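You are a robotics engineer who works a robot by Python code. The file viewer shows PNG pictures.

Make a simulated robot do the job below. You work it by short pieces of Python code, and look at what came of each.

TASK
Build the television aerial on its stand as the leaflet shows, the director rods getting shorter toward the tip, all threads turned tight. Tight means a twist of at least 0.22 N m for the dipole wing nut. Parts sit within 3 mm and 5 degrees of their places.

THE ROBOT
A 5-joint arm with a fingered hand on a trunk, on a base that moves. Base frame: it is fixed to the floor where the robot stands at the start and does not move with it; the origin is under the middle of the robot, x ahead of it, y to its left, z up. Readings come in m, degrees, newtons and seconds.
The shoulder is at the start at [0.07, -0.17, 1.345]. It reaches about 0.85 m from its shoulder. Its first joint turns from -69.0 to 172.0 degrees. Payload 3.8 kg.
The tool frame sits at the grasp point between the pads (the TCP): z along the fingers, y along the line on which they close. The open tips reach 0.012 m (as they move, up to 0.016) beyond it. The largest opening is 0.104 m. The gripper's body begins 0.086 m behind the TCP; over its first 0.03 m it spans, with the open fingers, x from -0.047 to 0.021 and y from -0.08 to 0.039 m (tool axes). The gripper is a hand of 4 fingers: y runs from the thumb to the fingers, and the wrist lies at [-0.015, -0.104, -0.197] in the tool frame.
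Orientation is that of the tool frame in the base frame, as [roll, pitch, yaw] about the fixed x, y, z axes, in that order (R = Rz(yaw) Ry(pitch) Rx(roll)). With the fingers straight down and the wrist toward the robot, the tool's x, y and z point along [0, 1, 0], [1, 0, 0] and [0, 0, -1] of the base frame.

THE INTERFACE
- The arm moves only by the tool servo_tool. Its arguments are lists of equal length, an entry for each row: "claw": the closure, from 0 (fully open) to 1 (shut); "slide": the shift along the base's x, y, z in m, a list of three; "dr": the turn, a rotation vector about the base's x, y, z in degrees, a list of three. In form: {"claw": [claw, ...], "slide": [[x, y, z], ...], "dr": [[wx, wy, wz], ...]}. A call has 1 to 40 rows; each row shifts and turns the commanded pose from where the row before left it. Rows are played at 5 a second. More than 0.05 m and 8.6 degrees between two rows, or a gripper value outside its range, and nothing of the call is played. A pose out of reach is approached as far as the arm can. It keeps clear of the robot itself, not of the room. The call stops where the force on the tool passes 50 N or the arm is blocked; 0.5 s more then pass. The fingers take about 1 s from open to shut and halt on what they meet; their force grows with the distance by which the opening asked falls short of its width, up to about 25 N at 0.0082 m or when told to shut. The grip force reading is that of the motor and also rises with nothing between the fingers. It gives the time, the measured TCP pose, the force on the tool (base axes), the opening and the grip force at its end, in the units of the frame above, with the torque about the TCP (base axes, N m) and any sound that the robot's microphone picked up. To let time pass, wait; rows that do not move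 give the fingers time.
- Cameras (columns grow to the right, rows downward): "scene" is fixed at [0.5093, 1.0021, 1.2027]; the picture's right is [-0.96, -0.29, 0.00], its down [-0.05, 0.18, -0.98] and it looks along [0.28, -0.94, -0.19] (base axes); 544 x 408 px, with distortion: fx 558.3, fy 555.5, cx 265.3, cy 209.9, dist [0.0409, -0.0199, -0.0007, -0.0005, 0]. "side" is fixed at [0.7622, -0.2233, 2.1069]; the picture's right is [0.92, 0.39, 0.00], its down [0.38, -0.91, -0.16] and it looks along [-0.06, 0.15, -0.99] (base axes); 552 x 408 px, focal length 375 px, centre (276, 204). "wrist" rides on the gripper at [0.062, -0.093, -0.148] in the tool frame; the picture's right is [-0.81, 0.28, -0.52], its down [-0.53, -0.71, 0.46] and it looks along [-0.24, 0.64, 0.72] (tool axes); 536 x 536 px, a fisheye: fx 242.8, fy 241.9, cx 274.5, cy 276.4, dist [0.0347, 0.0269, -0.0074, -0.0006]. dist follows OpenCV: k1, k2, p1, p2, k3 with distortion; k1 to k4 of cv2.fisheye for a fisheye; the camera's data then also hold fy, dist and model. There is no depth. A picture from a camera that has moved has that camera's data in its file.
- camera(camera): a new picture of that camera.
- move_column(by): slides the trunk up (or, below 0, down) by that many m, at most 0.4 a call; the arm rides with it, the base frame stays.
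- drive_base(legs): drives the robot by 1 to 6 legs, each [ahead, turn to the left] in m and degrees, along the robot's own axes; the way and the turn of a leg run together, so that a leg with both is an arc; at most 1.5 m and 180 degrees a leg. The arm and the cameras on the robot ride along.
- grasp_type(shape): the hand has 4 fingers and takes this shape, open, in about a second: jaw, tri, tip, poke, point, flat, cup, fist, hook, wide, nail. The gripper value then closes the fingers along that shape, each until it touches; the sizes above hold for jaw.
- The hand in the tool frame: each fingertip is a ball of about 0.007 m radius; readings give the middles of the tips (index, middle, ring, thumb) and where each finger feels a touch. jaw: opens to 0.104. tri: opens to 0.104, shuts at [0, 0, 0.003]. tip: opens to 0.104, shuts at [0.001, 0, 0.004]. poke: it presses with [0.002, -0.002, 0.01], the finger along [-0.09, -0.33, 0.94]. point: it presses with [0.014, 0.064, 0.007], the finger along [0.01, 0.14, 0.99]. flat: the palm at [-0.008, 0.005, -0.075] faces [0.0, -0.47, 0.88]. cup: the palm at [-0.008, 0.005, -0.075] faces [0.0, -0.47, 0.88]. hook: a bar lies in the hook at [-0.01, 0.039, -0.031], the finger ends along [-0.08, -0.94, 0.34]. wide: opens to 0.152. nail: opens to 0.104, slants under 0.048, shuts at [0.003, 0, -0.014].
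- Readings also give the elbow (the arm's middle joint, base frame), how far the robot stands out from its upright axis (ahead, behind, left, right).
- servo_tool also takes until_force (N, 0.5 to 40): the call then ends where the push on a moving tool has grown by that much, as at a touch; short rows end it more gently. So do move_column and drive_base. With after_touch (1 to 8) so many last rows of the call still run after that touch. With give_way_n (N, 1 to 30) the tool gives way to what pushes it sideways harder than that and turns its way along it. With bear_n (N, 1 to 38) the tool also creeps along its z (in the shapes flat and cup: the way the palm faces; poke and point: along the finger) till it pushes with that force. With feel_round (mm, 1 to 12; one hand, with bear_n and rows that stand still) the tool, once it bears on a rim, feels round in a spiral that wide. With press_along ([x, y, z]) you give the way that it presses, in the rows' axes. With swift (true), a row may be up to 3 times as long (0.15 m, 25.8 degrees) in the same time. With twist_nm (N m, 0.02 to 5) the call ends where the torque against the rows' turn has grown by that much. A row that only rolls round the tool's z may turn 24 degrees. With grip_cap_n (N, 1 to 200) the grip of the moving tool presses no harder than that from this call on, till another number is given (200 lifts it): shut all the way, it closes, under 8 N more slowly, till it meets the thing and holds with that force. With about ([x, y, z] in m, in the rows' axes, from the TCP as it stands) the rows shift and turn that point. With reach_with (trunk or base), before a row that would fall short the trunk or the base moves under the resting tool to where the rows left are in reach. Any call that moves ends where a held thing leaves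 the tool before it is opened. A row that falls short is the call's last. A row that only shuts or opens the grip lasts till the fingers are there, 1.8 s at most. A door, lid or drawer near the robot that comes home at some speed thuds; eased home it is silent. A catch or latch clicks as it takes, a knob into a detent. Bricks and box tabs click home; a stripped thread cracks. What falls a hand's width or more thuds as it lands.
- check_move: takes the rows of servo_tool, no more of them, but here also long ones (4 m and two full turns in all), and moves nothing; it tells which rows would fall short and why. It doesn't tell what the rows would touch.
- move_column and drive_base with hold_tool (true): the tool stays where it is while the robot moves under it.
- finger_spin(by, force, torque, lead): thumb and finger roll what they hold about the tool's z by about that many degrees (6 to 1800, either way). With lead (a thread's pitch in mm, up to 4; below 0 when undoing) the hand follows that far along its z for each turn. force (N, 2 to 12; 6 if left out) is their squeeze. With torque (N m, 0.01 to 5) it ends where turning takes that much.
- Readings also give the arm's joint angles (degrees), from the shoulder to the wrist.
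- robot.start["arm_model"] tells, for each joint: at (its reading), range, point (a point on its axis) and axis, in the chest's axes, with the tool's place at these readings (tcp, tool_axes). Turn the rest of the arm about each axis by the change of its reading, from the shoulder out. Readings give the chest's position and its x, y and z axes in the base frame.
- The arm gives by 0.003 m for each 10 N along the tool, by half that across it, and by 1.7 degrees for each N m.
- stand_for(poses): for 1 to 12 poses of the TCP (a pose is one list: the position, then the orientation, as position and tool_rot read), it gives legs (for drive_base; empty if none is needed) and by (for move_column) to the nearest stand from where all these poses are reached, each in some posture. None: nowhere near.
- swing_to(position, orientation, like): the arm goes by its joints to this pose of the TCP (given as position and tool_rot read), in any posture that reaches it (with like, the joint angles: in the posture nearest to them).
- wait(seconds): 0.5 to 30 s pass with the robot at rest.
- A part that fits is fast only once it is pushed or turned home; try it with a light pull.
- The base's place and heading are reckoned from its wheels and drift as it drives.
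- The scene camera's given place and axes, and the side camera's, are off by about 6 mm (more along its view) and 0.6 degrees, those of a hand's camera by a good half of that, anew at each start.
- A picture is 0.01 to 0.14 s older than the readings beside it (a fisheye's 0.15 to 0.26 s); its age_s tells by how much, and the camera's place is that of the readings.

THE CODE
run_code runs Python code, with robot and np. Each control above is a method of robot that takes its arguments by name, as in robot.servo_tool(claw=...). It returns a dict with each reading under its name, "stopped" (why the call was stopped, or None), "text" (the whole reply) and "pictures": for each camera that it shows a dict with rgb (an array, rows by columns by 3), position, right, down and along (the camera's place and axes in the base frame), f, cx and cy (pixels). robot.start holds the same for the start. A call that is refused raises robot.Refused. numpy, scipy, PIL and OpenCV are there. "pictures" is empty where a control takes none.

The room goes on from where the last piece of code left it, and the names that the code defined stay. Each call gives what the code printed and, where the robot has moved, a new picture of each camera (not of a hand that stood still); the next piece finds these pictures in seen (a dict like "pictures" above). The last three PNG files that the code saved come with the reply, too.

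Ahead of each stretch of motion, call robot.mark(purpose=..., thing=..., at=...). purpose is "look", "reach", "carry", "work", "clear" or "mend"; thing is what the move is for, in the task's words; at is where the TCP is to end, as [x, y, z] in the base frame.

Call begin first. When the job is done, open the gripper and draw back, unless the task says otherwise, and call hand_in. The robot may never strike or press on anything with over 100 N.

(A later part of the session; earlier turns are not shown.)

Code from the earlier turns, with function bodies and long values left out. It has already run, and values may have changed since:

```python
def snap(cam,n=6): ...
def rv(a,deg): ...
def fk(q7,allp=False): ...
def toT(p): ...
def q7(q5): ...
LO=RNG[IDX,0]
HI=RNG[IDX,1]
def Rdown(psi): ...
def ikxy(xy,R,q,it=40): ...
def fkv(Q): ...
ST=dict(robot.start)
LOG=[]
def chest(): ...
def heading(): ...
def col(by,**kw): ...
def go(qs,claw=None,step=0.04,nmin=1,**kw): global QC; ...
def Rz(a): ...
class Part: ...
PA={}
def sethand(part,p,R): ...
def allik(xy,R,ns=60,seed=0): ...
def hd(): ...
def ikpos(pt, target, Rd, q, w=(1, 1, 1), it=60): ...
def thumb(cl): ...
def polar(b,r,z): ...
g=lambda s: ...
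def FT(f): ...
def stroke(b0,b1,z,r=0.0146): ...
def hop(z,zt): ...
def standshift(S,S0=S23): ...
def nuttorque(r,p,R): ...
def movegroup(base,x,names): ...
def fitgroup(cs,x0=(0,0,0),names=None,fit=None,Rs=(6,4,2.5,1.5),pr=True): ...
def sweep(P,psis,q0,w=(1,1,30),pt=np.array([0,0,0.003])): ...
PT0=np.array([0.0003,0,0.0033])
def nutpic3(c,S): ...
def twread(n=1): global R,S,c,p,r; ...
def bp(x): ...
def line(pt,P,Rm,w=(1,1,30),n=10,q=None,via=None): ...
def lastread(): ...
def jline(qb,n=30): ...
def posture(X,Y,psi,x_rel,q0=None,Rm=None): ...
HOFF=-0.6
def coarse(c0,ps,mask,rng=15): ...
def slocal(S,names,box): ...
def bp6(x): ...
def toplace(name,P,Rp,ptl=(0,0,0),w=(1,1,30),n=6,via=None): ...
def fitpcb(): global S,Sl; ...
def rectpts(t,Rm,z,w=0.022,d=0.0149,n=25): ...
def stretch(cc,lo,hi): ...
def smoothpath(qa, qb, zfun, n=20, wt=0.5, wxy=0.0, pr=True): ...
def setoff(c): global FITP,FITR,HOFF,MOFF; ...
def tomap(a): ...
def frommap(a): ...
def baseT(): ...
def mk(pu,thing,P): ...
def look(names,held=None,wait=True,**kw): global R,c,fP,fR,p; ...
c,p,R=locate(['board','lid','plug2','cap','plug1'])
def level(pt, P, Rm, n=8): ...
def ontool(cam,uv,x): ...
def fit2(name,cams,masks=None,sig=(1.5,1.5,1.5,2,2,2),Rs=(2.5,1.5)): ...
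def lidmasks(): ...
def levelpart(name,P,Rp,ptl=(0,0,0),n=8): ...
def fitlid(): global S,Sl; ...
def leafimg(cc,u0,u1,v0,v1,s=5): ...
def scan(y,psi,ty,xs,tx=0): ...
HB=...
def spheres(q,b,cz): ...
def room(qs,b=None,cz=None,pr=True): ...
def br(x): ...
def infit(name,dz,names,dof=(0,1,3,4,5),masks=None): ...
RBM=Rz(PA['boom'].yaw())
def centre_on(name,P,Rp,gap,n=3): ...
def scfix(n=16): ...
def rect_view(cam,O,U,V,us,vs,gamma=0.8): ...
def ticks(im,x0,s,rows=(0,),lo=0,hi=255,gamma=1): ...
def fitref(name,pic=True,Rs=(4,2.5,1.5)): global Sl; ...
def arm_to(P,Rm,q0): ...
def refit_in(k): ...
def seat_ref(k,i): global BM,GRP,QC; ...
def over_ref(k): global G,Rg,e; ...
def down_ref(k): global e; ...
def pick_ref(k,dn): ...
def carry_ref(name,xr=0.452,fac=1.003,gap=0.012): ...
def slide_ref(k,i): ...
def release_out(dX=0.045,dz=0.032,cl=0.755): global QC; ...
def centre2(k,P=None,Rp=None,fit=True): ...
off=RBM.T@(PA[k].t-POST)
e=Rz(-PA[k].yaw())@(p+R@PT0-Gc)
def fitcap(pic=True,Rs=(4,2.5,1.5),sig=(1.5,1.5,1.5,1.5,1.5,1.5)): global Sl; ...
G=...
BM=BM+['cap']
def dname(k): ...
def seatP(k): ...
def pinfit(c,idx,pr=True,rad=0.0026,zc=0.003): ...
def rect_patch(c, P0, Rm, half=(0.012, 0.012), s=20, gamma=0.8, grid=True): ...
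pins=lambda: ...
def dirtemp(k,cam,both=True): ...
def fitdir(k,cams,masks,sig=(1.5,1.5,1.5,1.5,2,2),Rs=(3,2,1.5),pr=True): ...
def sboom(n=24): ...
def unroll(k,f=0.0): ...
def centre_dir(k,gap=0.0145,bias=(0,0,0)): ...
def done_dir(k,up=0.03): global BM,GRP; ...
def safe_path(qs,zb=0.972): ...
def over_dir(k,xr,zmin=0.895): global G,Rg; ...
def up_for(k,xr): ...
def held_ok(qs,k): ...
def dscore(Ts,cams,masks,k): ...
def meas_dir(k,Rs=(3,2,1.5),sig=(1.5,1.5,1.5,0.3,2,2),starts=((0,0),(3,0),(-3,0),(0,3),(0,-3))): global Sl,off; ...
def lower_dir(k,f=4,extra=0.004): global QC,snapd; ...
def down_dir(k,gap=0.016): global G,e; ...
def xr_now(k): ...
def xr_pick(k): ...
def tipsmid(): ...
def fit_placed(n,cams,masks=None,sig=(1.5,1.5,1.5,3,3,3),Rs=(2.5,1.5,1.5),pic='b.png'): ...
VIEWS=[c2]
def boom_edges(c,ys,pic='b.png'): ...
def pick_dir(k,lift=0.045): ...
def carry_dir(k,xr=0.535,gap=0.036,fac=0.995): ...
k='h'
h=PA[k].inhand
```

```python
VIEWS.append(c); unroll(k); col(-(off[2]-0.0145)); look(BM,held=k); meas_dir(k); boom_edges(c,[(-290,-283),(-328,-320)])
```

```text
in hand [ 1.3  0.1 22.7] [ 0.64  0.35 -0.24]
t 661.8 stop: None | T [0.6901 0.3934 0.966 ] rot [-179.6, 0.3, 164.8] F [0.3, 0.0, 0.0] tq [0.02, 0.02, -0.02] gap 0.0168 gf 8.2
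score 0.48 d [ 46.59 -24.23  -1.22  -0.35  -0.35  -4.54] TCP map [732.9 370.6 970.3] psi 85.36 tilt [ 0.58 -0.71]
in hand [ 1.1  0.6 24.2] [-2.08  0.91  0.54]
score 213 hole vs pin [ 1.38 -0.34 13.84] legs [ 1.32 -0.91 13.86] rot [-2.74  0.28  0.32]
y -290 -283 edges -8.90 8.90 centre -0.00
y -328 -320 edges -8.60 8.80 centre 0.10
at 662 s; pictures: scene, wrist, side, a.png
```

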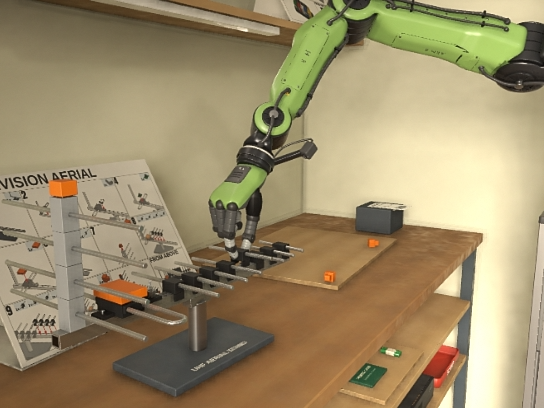

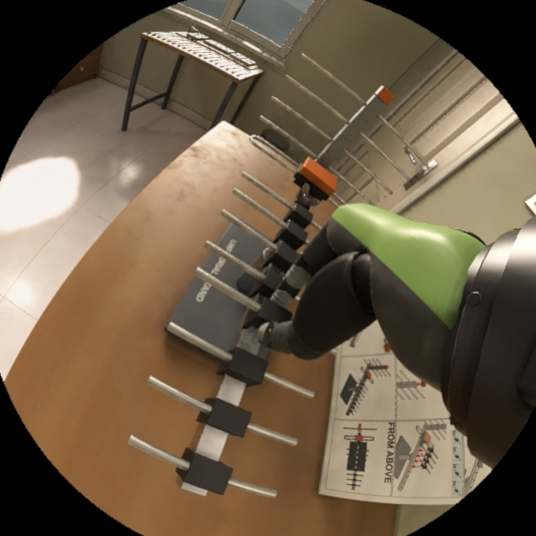

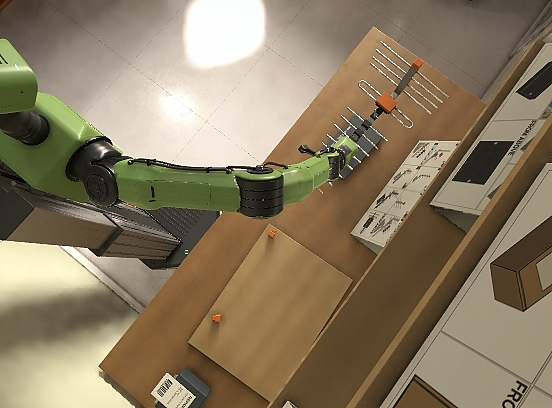

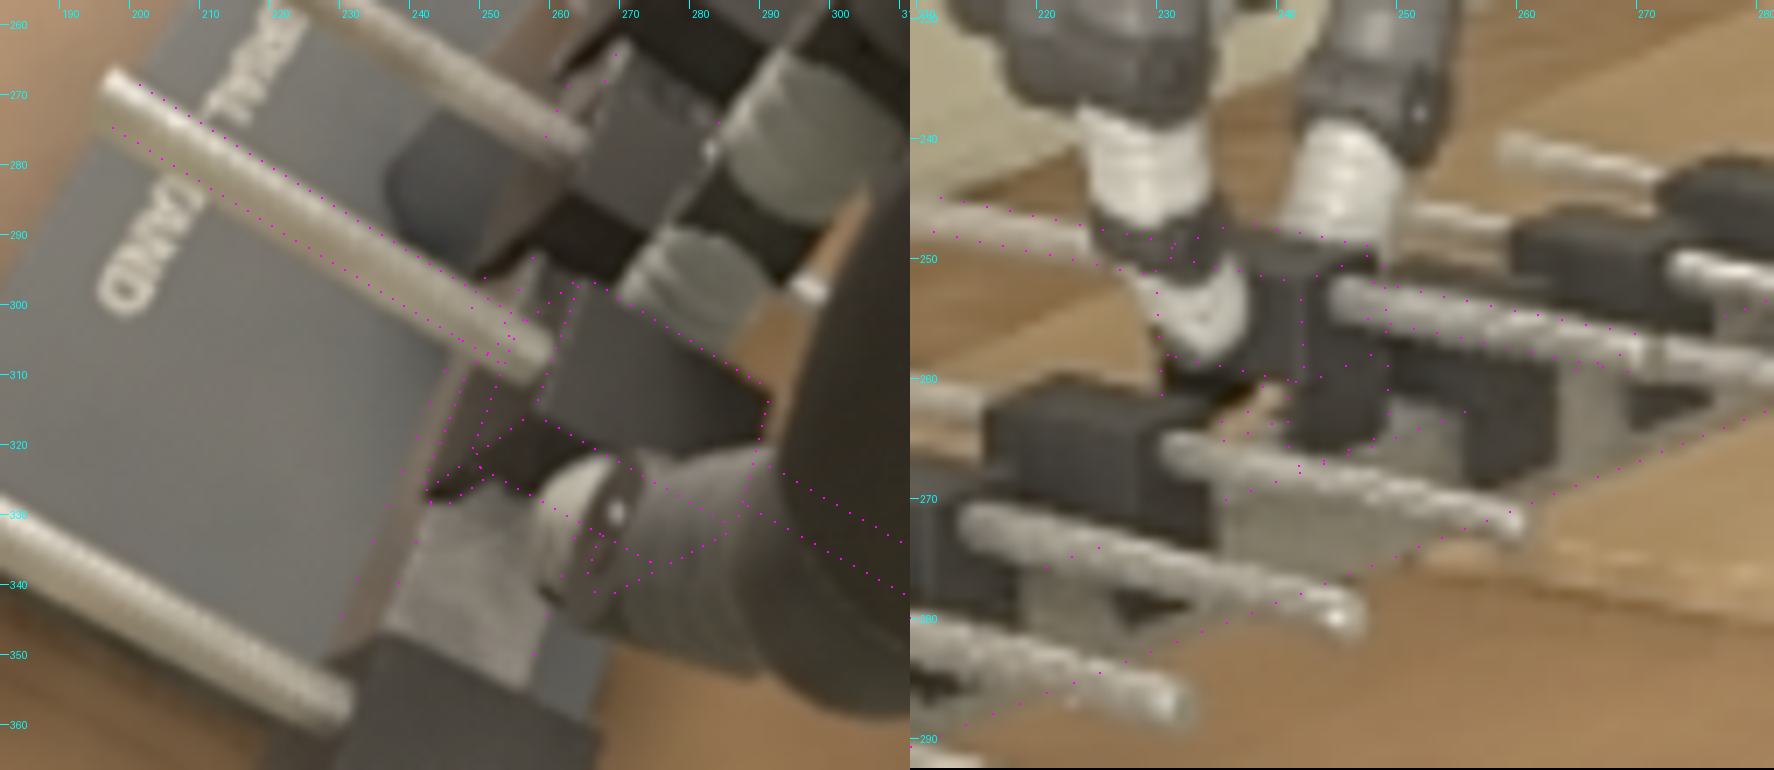

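```python
unroll(k); qs=toplace(k,seatP(k)+RBM@np.array([0.0003,-0.0002,0.0138]),RBM,n=2); go(qs,nmin=1); look(BM,held=k); meas_dir(k)
```

```text
in hand [ 1.1  1.2 24.2] [0.66 0.91 0.54]
gives max [0.3 0.4 0. ] last [-0.3  0.4 -0. ] q [-55. 123.  83.   4. 127.]
t 663.2 stop: None | T [0.6913 0.3927 0.9651] rot [-179.9, 0.0, 164.4] F [0.5, -0.1, -0.4] tq [-0.08, -0.01, -0.04] gap 0.0168 gf 8.6
joints off plan [-0.7075  0.6533 -0.1629 -0.2978  0.8677]
score 0.47 d [ 45.25 -22.46  -0.51  -0.3   -0.37  -4.52] TCP map [731.6 370.7 970.3] psi 85.04 tilt [ 0.48 -0.6 ]
in hand [ 0.9  0.9 24.6] [-2.3   0.77  0.56]
score 206 hole vs pin [ 0.2  -0.09 13.41] legs [ 0.15 -0.69 13.42] rot [-2.85  0.25  0.02]
at 664 s; pictures: scene, wrist, side, a.png
```

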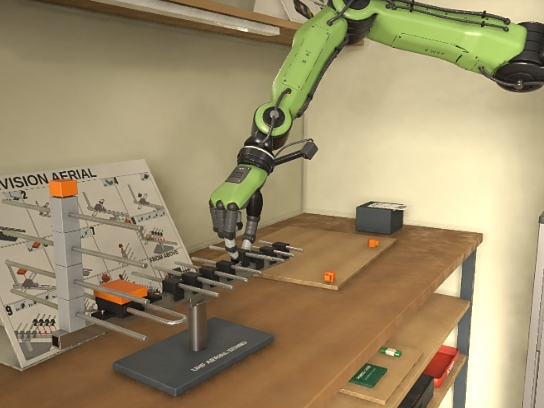

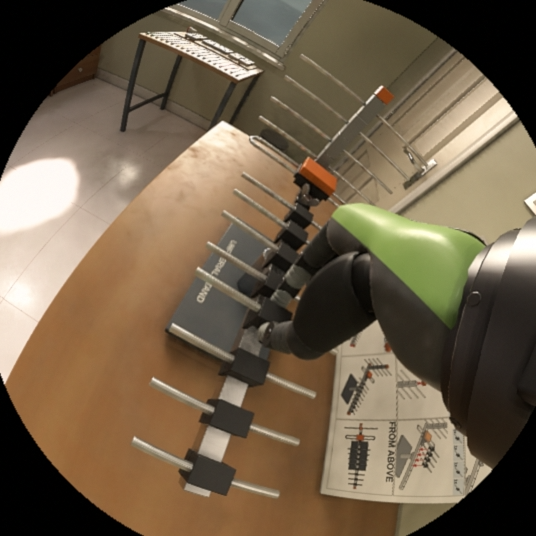

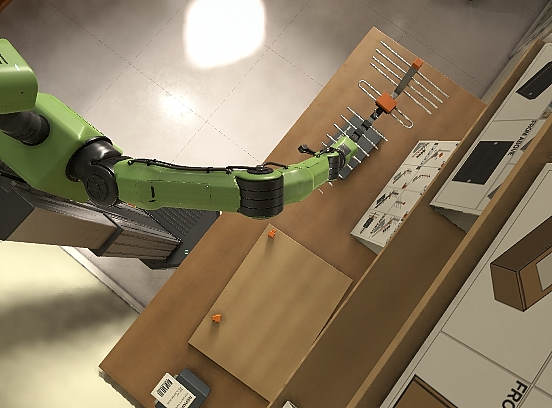

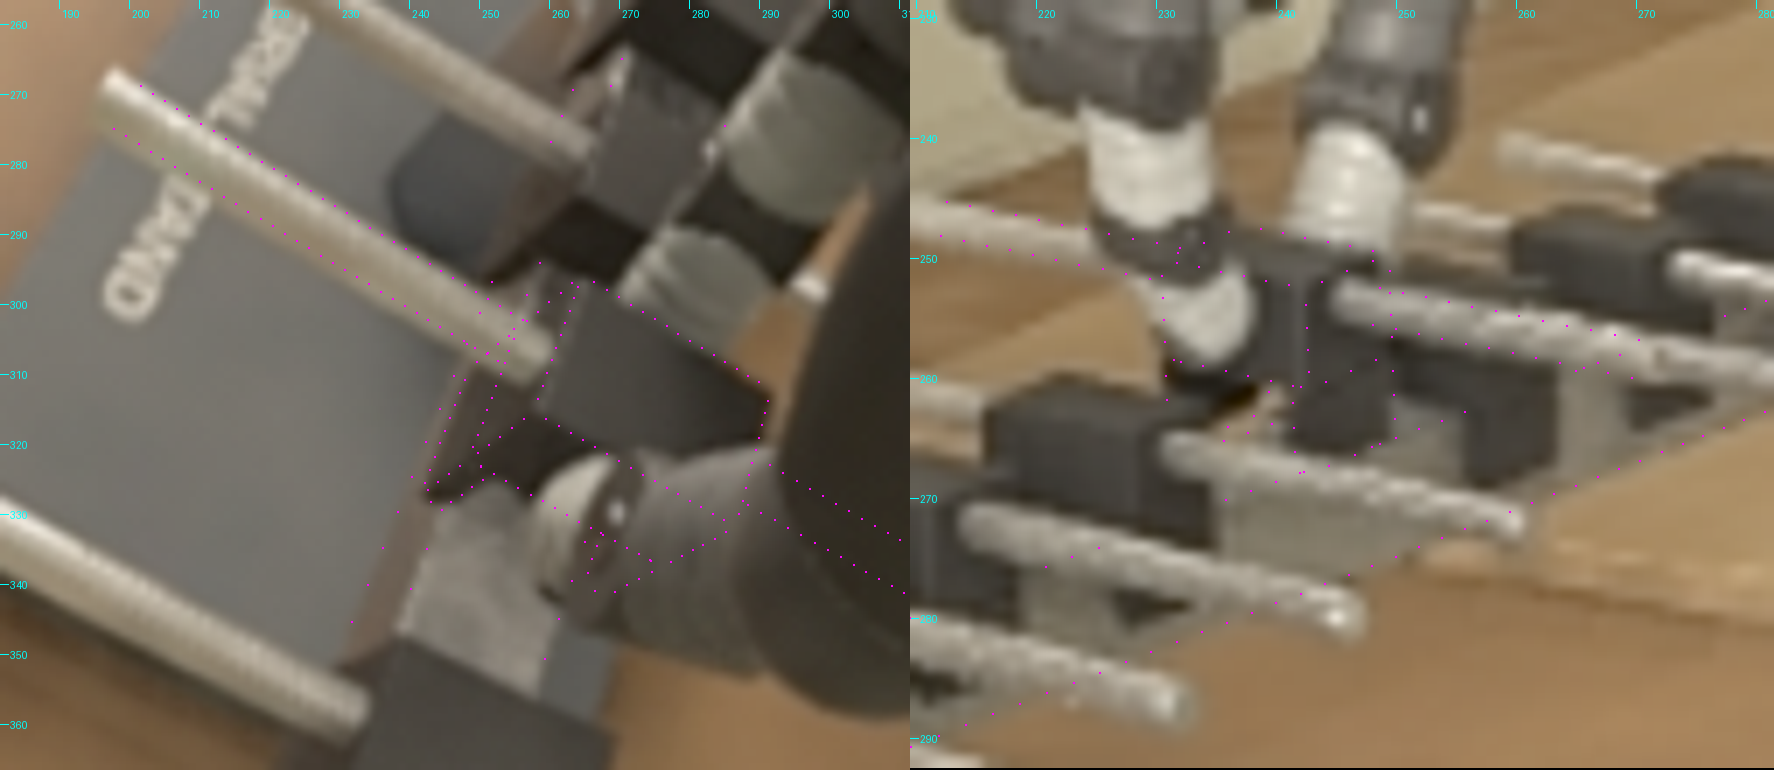

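```python
import inspect
mk('carry',dname(k),seatP(k)+[0,0,0.013])
lower_dir(k,f=3); print(snapd)
```

```text
t 665.4 stop: the force on the tool changed by as much as was asked; the commanded pose is now the measured one | T [0.6907 0.3942 0.9526] rot [-179.9, -0.1, 164.7] F [-1.0, -0.5, 2.2] tq [-0.01, -0.01, 0.02] gap 0.0146 gf 8.1
down 12.399999999999967
F [-0.8 -0.7  2.2] tips [[0.0006, 0.0131, 0.0037], [-0.008, -0.0032, -0.0582], [-0.0254, -0.0041, -0.0663], [0.0005, -0.0157, 0.0035]] touch [[0.0009, 0.0095, 0.0028], None, None, [0.0009, -0.0091, 0.0028]] gap 0.0146 gf 8.1 ['heard: snap']
score 0.47 d [ 45.82 -22.94  -0.46  -0.38  -0.38  -4.48] TCP map [731.7 370.9 958. ] psi 85.13 tilt [ 0.42 -0.44]
in hand [ 1.   1.6 24.5] [ 3.65 -0.13 -1.51]
score 205 hole vs pin [ 0.01 -0.33  1.17] legs [0.16 0.35 1.19] rot [ 3.27 -0.59 -1.96]
True
at 665 s; pictures: scene, wrist, side, a.png
```

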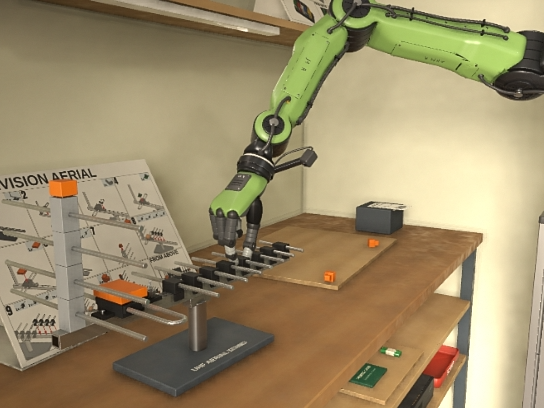

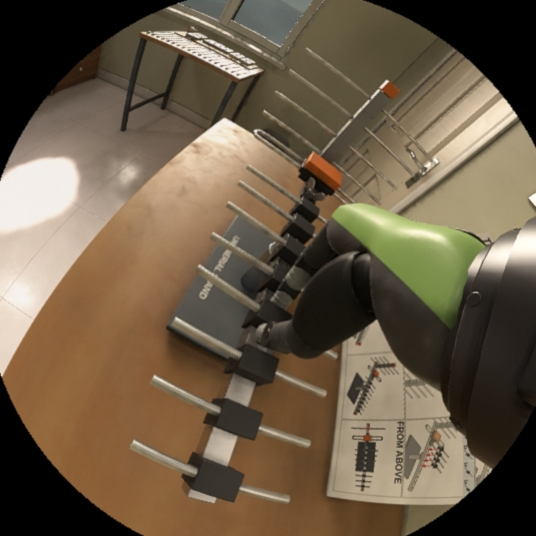

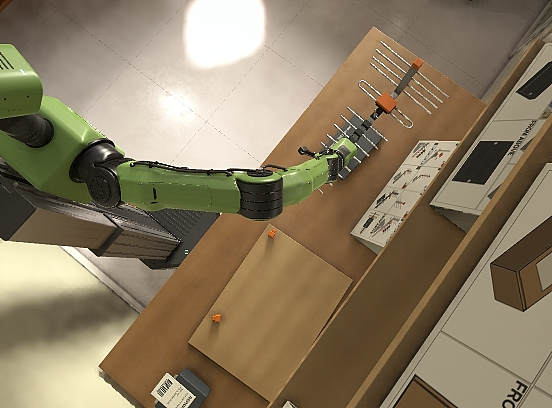

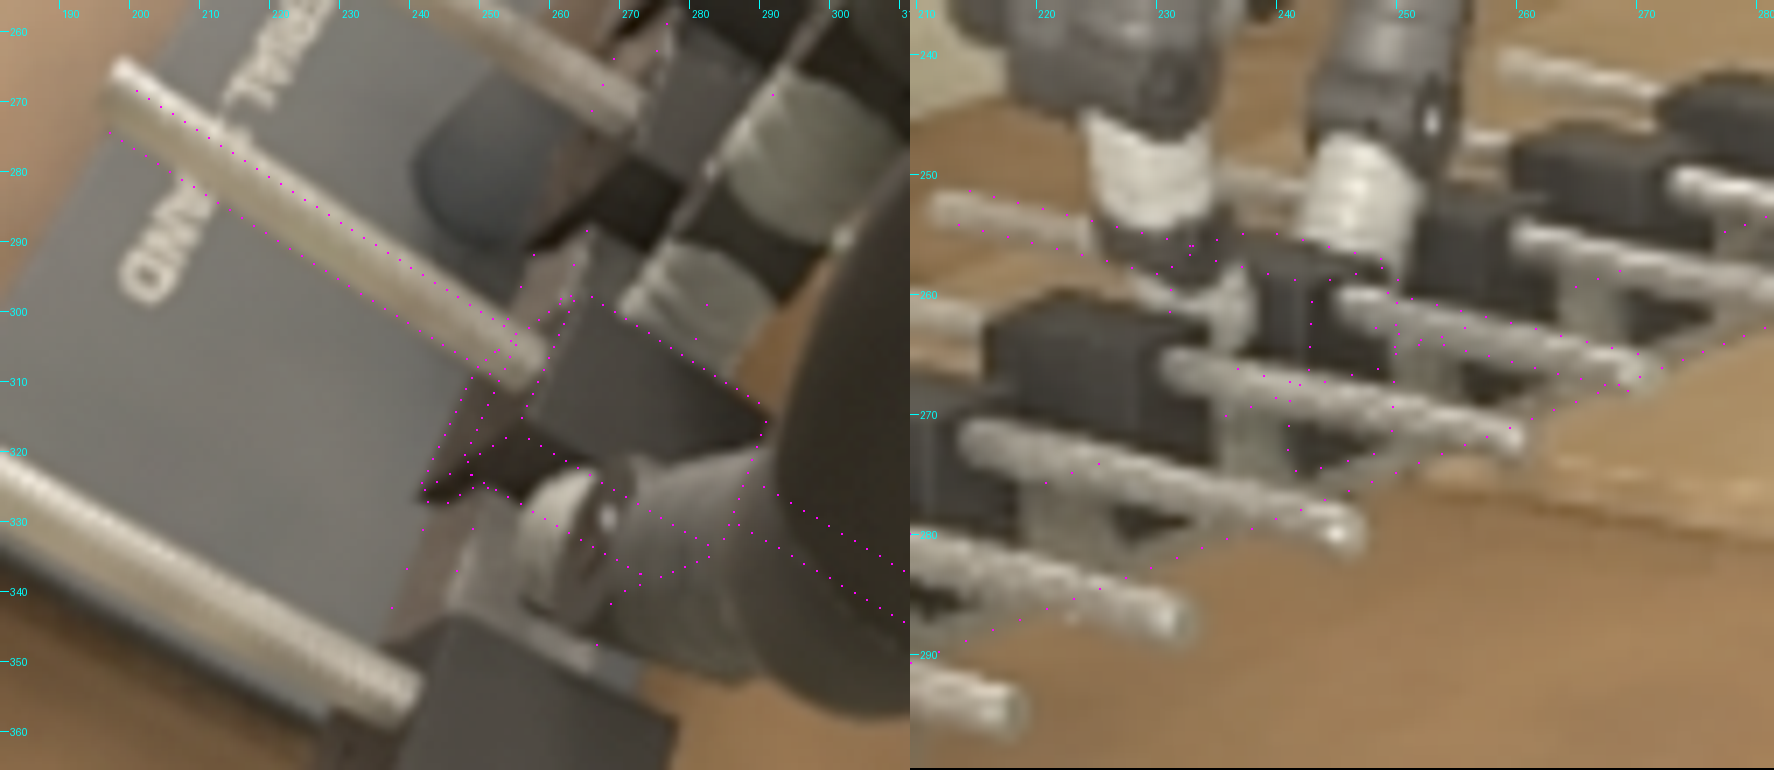

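```python
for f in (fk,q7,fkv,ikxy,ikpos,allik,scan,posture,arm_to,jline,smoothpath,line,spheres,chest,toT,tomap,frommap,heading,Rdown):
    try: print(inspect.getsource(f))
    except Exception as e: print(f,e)
```

```text
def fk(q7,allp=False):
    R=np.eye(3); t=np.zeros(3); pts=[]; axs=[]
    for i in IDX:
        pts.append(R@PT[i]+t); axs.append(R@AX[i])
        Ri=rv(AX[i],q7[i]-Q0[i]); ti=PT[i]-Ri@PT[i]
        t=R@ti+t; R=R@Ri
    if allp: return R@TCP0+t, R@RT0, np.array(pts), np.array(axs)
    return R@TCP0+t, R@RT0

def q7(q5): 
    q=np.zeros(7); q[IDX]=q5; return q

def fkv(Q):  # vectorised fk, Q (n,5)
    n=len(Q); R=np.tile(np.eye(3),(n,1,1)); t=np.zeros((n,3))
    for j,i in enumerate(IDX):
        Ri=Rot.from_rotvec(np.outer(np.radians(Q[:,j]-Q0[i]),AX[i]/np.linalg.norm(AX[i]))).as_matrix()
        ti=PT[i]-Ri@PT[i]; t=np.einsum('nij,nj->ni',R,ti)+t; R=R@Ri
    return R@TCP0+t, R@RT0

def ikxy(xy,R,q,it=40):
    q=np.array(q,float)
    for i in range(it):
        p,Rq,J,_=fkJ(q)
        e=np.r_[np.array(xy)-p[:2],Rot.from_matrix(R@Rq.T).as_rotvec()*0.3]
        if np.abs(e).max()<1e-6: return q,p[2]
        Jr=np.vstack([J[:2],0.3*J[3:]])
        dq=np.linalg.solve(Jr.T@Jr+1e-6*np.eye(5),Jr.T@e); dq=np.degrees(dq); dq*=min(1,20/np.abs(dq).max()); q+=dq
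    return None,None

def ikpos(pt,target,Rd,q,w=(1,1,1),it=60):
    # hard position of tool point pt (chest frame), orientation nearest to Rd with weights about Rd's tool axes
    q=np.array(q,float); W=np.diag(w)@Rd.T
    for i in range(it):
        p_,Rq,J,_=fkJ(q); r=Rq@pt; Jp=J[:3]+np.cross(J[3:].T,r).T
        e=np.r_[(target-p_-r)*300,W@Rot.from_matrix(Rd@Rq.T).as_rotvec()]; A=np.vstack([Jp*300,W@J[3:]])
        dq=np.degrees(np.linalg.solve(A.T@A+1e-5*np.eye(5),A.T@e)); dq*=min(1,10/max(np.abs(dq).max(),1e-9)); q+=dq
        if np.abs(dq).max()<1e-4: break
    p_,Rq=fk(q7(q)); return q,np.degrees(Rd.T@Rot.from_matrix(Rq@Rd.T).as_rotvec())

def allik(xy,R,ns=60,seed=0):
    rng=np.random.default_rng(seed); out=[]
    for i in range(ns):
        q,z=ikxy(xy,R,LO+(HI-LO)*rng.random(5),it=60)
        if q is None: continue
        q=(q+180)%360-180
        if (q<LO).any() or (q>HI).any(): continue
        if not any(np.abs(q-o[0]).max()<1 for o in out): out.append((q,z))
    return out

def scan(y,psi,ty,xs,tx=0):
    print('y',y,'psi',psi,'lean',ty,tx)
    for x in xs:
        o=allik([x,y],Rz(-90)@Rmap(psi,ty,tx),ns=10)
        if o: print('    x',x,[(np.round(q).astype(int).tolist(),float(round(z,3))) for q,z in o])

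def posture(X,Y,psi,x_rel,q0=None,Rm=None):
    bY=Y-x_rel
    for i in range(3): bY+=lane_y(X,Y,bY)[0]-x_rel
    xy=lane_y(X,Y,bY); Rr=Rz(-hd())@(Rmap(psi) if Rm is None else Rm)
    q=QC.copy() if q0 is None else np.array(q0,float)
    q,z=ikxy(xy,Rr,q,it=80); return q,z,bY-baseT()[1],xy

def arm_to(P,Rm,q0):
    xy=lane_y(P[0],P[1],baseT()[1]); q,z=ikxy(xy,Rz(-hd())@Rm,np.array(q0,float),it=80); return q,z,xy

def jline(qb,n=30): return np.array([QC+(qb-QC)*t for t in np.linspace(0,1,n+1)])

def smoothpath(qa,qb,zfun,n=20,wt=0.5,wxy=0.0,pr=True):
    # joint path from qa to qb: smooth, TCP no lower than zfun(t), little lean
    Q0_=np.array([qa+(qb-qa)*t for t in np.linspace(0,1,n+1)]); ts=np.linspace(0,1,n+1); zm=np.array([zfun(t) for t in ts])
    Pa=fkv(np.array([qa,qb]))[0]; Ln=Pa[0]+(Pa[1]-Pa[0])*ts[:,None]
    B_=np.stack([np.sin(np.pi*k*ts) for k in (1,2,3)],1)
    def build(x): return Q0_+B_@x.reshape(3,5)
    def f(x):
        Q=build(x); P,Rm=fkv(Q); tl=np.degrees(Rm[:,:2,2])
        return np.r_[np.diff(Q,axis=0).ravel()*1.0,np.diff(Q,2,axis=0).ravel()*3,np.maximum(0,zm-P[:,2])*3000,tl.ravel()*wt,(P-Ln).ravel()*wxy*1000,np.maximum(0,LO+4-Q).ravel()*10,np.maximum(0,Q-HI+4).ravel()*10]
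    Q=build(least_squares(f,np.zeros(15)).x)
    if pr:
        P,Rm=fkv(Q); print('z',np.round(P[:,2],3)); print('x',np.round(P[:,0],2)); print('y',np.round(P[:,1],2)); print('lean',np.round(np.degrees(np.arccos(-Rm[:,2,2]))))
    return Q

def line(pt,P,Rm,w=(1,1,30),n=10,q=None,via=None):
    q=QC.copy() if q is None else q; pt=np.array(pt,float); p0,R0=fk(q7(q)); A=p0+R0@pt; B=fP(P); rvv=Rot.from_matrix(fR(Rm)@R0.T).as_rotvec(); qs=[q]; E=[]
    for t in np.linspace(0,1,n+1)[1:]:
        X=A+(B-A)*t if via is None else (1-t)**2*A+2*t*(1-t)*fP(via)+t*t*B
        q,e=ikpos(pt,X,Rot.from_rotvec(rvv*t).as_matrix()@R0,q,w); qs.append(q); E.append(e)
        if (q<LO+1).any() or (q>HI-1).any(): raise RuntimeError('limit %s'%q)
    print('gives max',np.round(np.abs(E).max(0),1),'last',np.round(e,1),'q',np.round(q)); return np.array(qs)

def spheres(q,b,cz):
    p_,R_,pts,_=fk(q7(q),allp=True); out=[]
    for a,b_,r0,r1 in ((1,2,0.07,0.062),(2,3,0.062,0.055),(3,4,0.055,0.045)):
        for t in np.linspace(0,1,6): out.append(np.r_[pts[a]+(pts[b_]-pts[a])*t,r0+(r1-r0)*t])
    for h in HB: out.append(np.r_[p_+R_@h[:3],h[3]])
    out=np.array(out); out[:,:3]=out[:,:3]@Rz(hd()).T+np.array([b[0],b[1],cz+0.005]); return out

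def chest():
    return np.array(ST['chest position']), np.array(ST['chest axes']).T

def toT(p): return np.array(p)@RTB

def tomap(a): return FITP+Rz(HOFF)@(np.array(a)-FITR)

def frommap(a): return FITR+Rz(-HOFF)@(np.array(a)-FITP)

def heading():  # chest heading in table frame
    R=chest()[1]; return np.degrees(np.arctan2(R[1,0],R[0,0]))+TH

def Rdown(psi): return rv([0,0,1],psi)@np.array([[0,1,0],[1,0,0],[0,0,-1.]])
at 665 s; pictures: none, as the robot has not moved
```

```python
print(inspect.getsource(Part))
for n in ('plug1','plug2','boom','r1','r4','cap','stand','a','lid','dip'):
    P_=PA[n]; print(n,np.round(P_.t*1000,1),round(P_.yaw(),1),[np.round(np.array(b)*1000,1).tolist() for b in P_.boxes],[[np.round(np.array(x)*1000,1).tolist() for x in r_] for r_ in P_.rods][:4])
print(PT0,HOFF,hd(),baseT())
print(robot.start['text'][:3000])
```

```text
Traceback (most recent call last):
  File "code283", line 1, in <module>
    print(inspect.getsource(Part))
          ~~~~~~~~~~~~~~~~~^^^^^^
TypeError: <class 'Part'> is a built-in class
at 665 s; pictures: none, as the robot has not moved
```

```python
print([a for a in dir(PA['plug1']) if not a.startswith('__')])
for n in ('plug1','plug2','boom','r1','r4','cap','stand','a','lid','dip'):
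    P_=PA[n]; print(n,np.round(P_.t*1000,1),round(P_.yaw(),1),[np.round(np.array(b)*1000,1).tolist() for b in P_.boxes],[[np.round(np.array(x)*1000,1).tolist() for x in r_] for r_ in P_.rods][:4])
print(PT0,HOFF,hd(),baseT()); print(np.round(HB,3)); print(LO,HI)
print(robot.start['text'][:3000])
```

```text
['R', '_sel', 'boxes', 'circs', 'info', 'l', 'name', 'rods', 'segs', 't', 'w', 'yaw']
plug1 [718.4  57.7 835.8] 3.9 [[-9.6, 9.6, -7.1, 7.1, 0.0, 19.3], [-6.0, 6.0, 7.1, 17.3, 3.6, 15.7]] []
plug2 [ 752.6 -265.   835.8] 126.0 [[-9.6, 9.6, -7.1, 7.1, 0.0, 19.3], [-6.0, 6.0, 7.1, 17.3, 3.6, 15.7]] []
boom [751.9 643.1 944.3] -4.4 [[-8.9, 8.9, -404.1, 66.5, -17.1, 0.0], [-6.1, 6.1, 37.8, 50.0, 0.0, 171.2]] []
r1 [755.2 686.8 943.9] -5.8 [[-10.6, 10.6, -10.6, 10.6, 0.0, 40.0]] [[-130.0, 0.0, 20.5, -10.6, 0.0, 20.5, 2.5], [10.6, 0.0, 20.5, 130.0, 0.0, 20.5, 2.5]]
r4 [ 755.2  686.8 1062.7] -3.8 [[-10.6, 10.6, -10.6, 10.6, 0.0, 40.0]] [[-130.0, 0.0, 20.5, -10.6, 0.0, 20.5, 2.5], [10.6, 0.0, 20.5, 130.0, 0.0, 20.5, 2.5]]
cap [ 755.2  686.8 1104. ] -4.4 [[-10.8, 10.8, -10.8, 10.8, 0.0, 16.1]] []
stand [751.9 643.1 944.3] -4.4 [[-64.6, 64.6, -277.5, -60.7, -115.1, -104.6]] []
a [722.1 258.3 932.8] -7.8 [[-12.6, 12.6, -9.0, 9.0, 12.0, 26.2], [-12.6, -9.6, -9.0, 9.0, 0.0, 12.0], [9.6, 12.6, -9.0, 9.0, 0.0, 12.0]] []
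lid [749.8 615.7 963. ] -4.8 [[-27.9, 27.9, -21.2, 21.2, 0.0, 11.6]] []
dip [749.7 615.6 943.5] -4.8 [[-25.2, 25.2, -17.9, 17.9, 0.0, 25.3], [-10.7, 10.7, -61.0, 37.5, 0.0, 4.7], [-29.3, 29.3, -16.6, 16.6, 5.9, 17.4]] [[-32.0, -12.1, 12.9, -100.2, -12.1, 12.9, 2.5], [-32.0, 12.1, 12.9, -100.2, 12.1, 12.9, 2.5], [32.0, -12.1, 12.9, 100.2, -12.1, 12.9, 2.5], [32.0, 12.1, 12.9, 100.2, 12.1, 12.9, 2.5]]
[0.0003 0.     0.0033] -4.71659030114543 89.92835159885982 [ 0.229  -0.1647  1.2708]
[[ 0.     0.     0.     0.008]
 [ 0.     0.025 -0.015  0.012]
 [ 0.    -0.025 -0.02   0.012]
 [-0.01   0.04  -0.04   0.018]
 [-0.012  0.025 -0.085  0.032]
 [-0.012 -0.02  -0.09   0.035]
 [-0.015 -0.06  -0.14   0.038]
 [ 0.062 -0.093 -0.148  0.028]
 [-0.035  0.    -0.055  0.014]]
[ -66.  -23.    2. -115. -172.] [170. 147. 144. 115. 172.]
clock: 0.0
position: [0.4116, -0.2399, 1.0293]
tool_rot: [180.0, 0.0, 89.9]
contact_force: [-0.3, 0.0, -0.1]
ft_torque: [0.01, -0.02, 0.02]
finger_gap: 0.1037
gripper_force: 0.1
shape: jaw
fingertips: [[0.0053, 0.0578, 0.0029], [-0.0104, 0.059, 0.004], [-0.0278, 0.0587, 0.0005], [-0.0006, -0.0587, 0.0019]]
joint angles: [-53.0, 144.4, 0.0, 139.0, 0.0, -49.0, 144.4]
elbow: [0.3071, -0.3652, 1.4869]
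trunk travel left (down, up): [-0.797, 0.143]
robot x, y, heading: [-0.0043, -0.0012, 0.1]
stands out: [0.488, 0.272, 0.309, 0.443]
chest position: [-0.0, 0.0001, 1.343]
chest axes: [[1.0, 0.0, -0.0001], [0.0, 1.0, 0.0002], [0.0001, -0.0002, 1.0]]
at 665 s; pictures: none, as the robot has not moved
```

```python
BZ=-0.0087
def seat_plug(end,gap=0.0):
    # centre of plug body and its orientation (stem = local +y)
    B=PA['boom']
    if end=='tip': return B.w([0,-0.4041-0.0071-gap,BZ]),RBM.copy()
    return B.w([0,0.0665+0.0071+gap,BZ]),RBM@Rz(180)
def Rgrip(sg,th):
    # tool axes in the plug's frame: y = sg*local x, z down leaning toward the stem by th
    y=np.array([sg,0,0.]); z=np.array([0,np.sin(np.radians(th)),-np.cos(np.radians(th))]); return np.c_[np.cross(y,z),y,z]
def sols(P,Rm,xs,hdg=None,bX=0.229,ns=8):
    hdg=hd() if hdg is None else hdg; out=[]
    for x in xs:
        # base on the lane X'=bX
        c_,s_=np.cos(np.radians(hdg)),np.sin(np.radians(hdg))
        y=(x*c_-(P[0]-bX))/s_
        for q,z in allik([x,y],Rz(-hdg)@Rm,ns=ns):
            b=P-Rz(hdg)@np.array([x,y,z]); out.append((x,q,z,b))
    return out
import time; t0=time.time()
Pc,Rp=seat_plug('rear'); print(Pc)
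for roll in (0,90,180,270):
  for th in (30,45,60):
    Rm=Rp@rv([0,1,0],roll+1e-9)@Rgrip(-1,th)
    o=sols(Pc,Rm,np.arange(-0.4,0.61,0.1),ns=5)
    print('roll',roll,'th',th,'y',np.round(Rm[:,1],2),'z',np.round(Rm[:,2],2))
    for x,q,z,b in o: print('     x %.2f'%x,np.round(q).astype(int),'cz %.3f'%b[2],'bY %.2f'%b[1])
print(time.time()-t0)
```

```text
[0.7575 0.7164 0.9356]
roll 0 th 30 y [ 1.   -0.08  0.  ] z [-0.04 -0.5  -0.87]
     x -0.10 [-48  36  74 -61 104] cz 1.574 bY 0.82
     x -0.00 [-35  35  71 -70  96] cz 1.588 bY 0.72
     x 0.10 [-23  35  72 -80  89] cz 1.569 bY 0.62
     x 0.20 [-11  37  76 -93  82] cz 1.516 bY 0.52
     x 0.30 [   3   40   83 -112   72] cz 1.403 bY 0.42
roll 0 th 45 y [ 1.   -0.08  0.  ] z [-0.05 -0.71 -0.71]
     x -0.40 [  95  139   82 -113  -63] cz 0.805 bY 1.12
     x -0.20 [-52  34  68 -64  96] cz 1.550 bY 0.92
     x -0.10 [-40  34  68 -74  90] cz 1.567 bY 0.82
     x -0.00 [-29  35  71 -86  84] cz 1.554 bY 0.72
     x 0.10 [-19  37  76 -99  77] cz 1.512 bY 0.62
roll 0 th 60 y [ 1.   -0.08  0.  ] z [-0.07 -0.86 -0.5 ]
     x -0.40 [  83  141   78 -106  -66] cz 0.711 bY 1.12
     x -0.30 [-58  33  65 -68  91] cz 1.496 bY 1.02
     x -0.20 [-47  34  67 -79  85] cz 1.521 bY 0.92
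     x -0.10 [-38  36  71 -91  79] cz 1.519 bY 0.82
     x -0.00 [ -28   38   77 -104   73] cz 1.489 bY 0.72
roll 90 th 30 y [-0.  0.  1.] z [ 0.82 -0.57  0.  ]
     x -0.20 [135  81 127 -79 -60] cz 0.616 bY 0.92
     x -0.10 [ 71 133 113 -87  17] cz 0.488 bY 0.82
     x -0.00 [ 52 138 108 -97  31] cz 0.460 bY 0.72
     x 0.10 [  35  139  107 -108   42] cz 0.477 bY 0.62
roll 90 th 45 y [-0.  0.  1.] z [ 0.65 -0.76  0.  ]
     x -0.30 [120 113 117 -61 -35] cz 0.622 bY 1.02
     x 0.10 [  21  146   85 -105   40] cz 0.413 bY 0.62
roll 90 th 60 y [-0.  0.  1.] z [ 0.43 -0.9   0.  ]
     x -0.40 [129 117 106 -38 -45] cz 0.674 bY 1.12
roll 180 th 30 y [-1.    0.08 -0.  ] z [-0.04 -0.5   0.87]
     x -0.30 [132 108  63  68  18] cz 0.658 bY 1.02
     x -0.30 [156 128  33 110  47] cz 1.024 bY 1.02
     x -0.20 [122  96  68  61   3] cz 0.545 bY 0.92
     x -0.10 [114  87  69  61  -9] cz 0.489 bY 0.82
     x -0.00 [107  79  67  63 -20] cz 0.463 bY 0.72
     x 0.10 [101  71  63  69 -30] cz 0.464 bY 0.62
     x 0.20 [ 94  64  56  78 -39] cz 0.493 bY 0.52
     x 0.30 [ 86  58  47  91 -48] cz 0.559 bY 0.42
roll 180 th 45 y [-1.    0.08 -0.  ] z [-0.05 -0.71  0.71]
     x -0.30 [139  97  67  63   5] cz 0.646 bY 1.02
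     x -0.30 [168 125  39 102  44] cz 1.072 bY 1.02
     x -0.20 [129  86  68  62 -10] cz 0.545 bY 0.92
     x -0.10 [121  77  65  66 -21] cz 0.494 bY 0.82
     x -0.00 [114  70  61  73 -31] cz 0.474 bY 0.72
     x 0.10 [108  63  54  82 -40] cz 0.482 bY 0.62
     x 0.20 [101  58  46  93 -48] cz 0.521 bY 0.52
     x 0.30 [ 93  53  33 111 -56] cz 0.609 bY 0.42
roll 180 th 60 y [-1.    0.08 -0.  ] z [-0.07 -0.86  0.5 ]
     x -0.30 [145  87  67  64  -7] cz 0.643 bY 1.02
     x -0.20 [136  76  64  68 -21] cz 0.552 bY 0.92
     x -0.10 [129  69  59  75 -32] cz 0.507 bY 0.82
     x -0.00 [122  63  52  85 -40] cz 0.493 bY 0.72
     x 0.10 [115  58  44  96 -48] cz 0.509 bY 0.62
     x 0.20 [108  53  33 111 -55] cz 0.560 bY 0.52
roll 270 th 30 y [ 0. -0. -1.] z [-0.9  -0.43 -0.  ]
roll 270 th 45 y [ 0. -0. -1.] z [-0.76 -0.65 -0.  ]
roll 270 th 60 y [ 0. -0. -1.] z [-0.57 -0.82 -0.  ]
17.199329137802124
at 665 s; pictures: none, as the robot has not moved
```

```python
for roll in (0,90,270):
  for th in (15,30,45):
    Rm=Rp@rv([0,1,0],roll+1e-9)@Rgrip(1,th)
    if Rm[0,2]<-0.3: continue
    o=sols(Pc,Rm,np.arange(-0.4,0.61,0.1),ns=5)
    print('roll',roll,'th',th,'y',np.round(Rm[:,1],2),'z',np.round(Rm[:,2],2))
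    for x,q,z,b in o: print('     x %.2f'%x,np.round(q).astype(int),'cz %.3f'%b[2],'bY %.2f'%b[1])
P2=PA['plug2'].w([0,0,0.0097])
for sg in (-1,1):
  for th in (0,15,30,45):
    Rm=PA['plug2'].R@Rgrip(sg,th)
    o=sols(P2,Rm,np.arange(-0.5,0.11,0.1),ns=6)
    print('PICK sg',sg,'th',th,'y',np.round(Rm[:,1],2),'z',np.round(Rm[:,2],2))
    for x,q,z,b in o: print('     x %.2f'%x,np.round(q).astype(int),'cz %.3f'%b[2],'bY %.2f'%b[1])
```

```text
roll 0 th 15 y [-1.    0.08 -0.  ] z [-0.02 -0.26 -0.97]
roll 0 th 30 y [-1.    0.08 -0.  ] z [-0.04 -0.5  -0.87]
roll 0 th 45 y [-1.    0.08 -0.  ] z [-0.05 -0.71 -0.71]
roll 90 th 15 y [ 0. -0. -1.] z [ 0.94 -0.33  0.  ]
     x 0.10 [ -44   51  119 -105  -44] cz 1.348 bY 0.62
roll 90 th 30 y [ 0. -0. -1.] z [ 0.82 -0.57  0.  ]
     x -0.10 [-63  44 105 -86 -23] cz 1.412 bY 0.82
     x -0.00 [-46  42 102 -96 -36] cz 1.425 bY 0.72
     x 0.10 [ -30   41  102 -107  -46] cz 1.398 bY 0.62
roll 90 th 45 y [ 0. -0. -1.] z [ 0.65 -0.76  0.  ]
     x -0.30 [-64  33  74 -58 -17] cz 1.468 bY 1.02
     x -0.20 [-49  31  70 -67 -25] cz 1.516 bY 0.92
     x -0.10 [-37  32  71 -77 -31] cz 1.527 bY 0.82
     x -0.00 [-27  33  74 -89 -37] cz 1.509 bY 0.72
     x 0.10 [ -17   35   79 -103  -43] cz 1.460 bY 0.62
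PICK sg -1 th 0 y [ 0.59 -0.81  0.  ] z [ 0.  0. -1.]
     x 0.10 [ 10  27   2 -40 133] cz 1.590 bY -0.36
PICK sg -1 th 15 y [ 0.59 -0.81  0.  ] z [-0.21 -0.15 -0.97]
     x -0.40 [  68  146   41 -112   -5] cz 0.682 bY 0.14
PICK sg -1 th 30 y [ 0.59 -0.81  0.  ] z [-0.4  -0.29 -0.87]
     x -0.40 [ 46 144   9 -96 -10] cz 0.639 bY 0.14
PICK sg -1 th 45 y [ 0.59 -0.81  0.  ] z [-0.57 -0.42 -0.71]
     x -0.30 [  27  140    3 -102  -16] cz 0.562 bY 0.04
PICK sg 1 th 0 y [-0.59  0.81  0.  ] z [ 0.  0. -1.]
PICK sg 1 th 15 y [-0.59  0.81  0.  ] z [-0.21 -0.15 -0.97]
PICK sg 1 th 30 y [-0.59  0.81  0.  ] z [-0.4  -0.29 -0.87]
PICK sg 1 th 45 y [-0.59  0.81  0.  ] z [-0.57 -0.42 -0.71]
at 665 s; pictures: none, as the robot has not moved
```

```python
import re
so=[]
for l in LOG:
    t=l if isinstance(l,str) else (l.get('text','') if isinstance(l,dict) else str(l))
    m=re.search(r'stands out: \[([^\]]*)\]',t)
    if m: so.append([float(x) for x in m.group(1).split(',')])
print(len(LOG),type(LOG[0]),np.min(so,0) if so else None)
from PIL import Image
a=robot.start['pictures']['side']['rgb']; b=snap('side',8)['rgb']
im=np.hstack([a[:, :300],b[:, :300]]); im=(255*(im/255.)**0.55).astype(np.uint8)
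Image.fromarray(im).resize((1800,1224),Image.BICUBIC).save('a.png')
for sg in (-1,1):
  for th in (-15,-30,-45):
    Rm=PA['plug2'].R@Rgrip(sg,th)
    o=sols(P2,Rm,np.arange(-0.35,0.06,0.1),ns=6)
    print('PICK sg',sg,'th',th,'y',np.round(Rm[:,1],2),'z',np.round(Rm[:,2],2))
    for x,q,z,b in o: print('     x %.2f'%x,np.round(q).astype(int),'cz %.3f'%b[2],'bY %.2f'%b[1])
```

```text
438 <class 'dict'> [0.272 0.272 0.309 0.442]
PICK sg -1 th -15 y [ 0.59 -0.81  0.  ] z [ 0.21  0.15 -0.97]
     x -0.05 [-49  34  77 -57 169] cz 1.494 bY -0.21
     x 0.05 [-34  32  72 -65 161] cz 1.516 bY -0.31
PICK sg -1 th -30 y [ 0.59 -0.81  0.  ] z [ 0.4   0.29 -0.87]
     x 0.05 [ -62   51  112  -83 -167] cz 1.354 bY -0.31
PICK sg -1 th -45 y [ 0.59 -0.81  0.  ] z [ 0.57  0.42 -0.71]
PICK sg 1 th -15 y [-0.59  0.81  0.  ] z [ 0.21  0.15 -0.97]
     x -0.25 [-66  38  10  98   0] cz 1.286 bY -0.01
     x -0.15 [-64  41  35  71   3] cz 1.384 bY -0.11
     x -0.05 [-62  46  51  54   7] cz 1.420 bY -0.21
     x 0.05 [-60  52  64  39  14] cz 1.425 bY -0.31
PICK sg 1 th -30 y [-0.59  0.81  0.  ] z [ 0.4   0.29 -0.87]
     x -0.15 [-47  34   6  87 -12] cz 1.404 bY -0.11
     x -0.05 [-46  35  30  63 -10] cz 1.467 bY -0.21
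     x 0.05 [-46  39  48  45  -7] cz 1.480 bY -0.31
PICK sg 1 th -45 y [-0.59  0.81  0.  ] z [ 0.57  0.42 -0.71]
at 665 s; pictures: a.png
```

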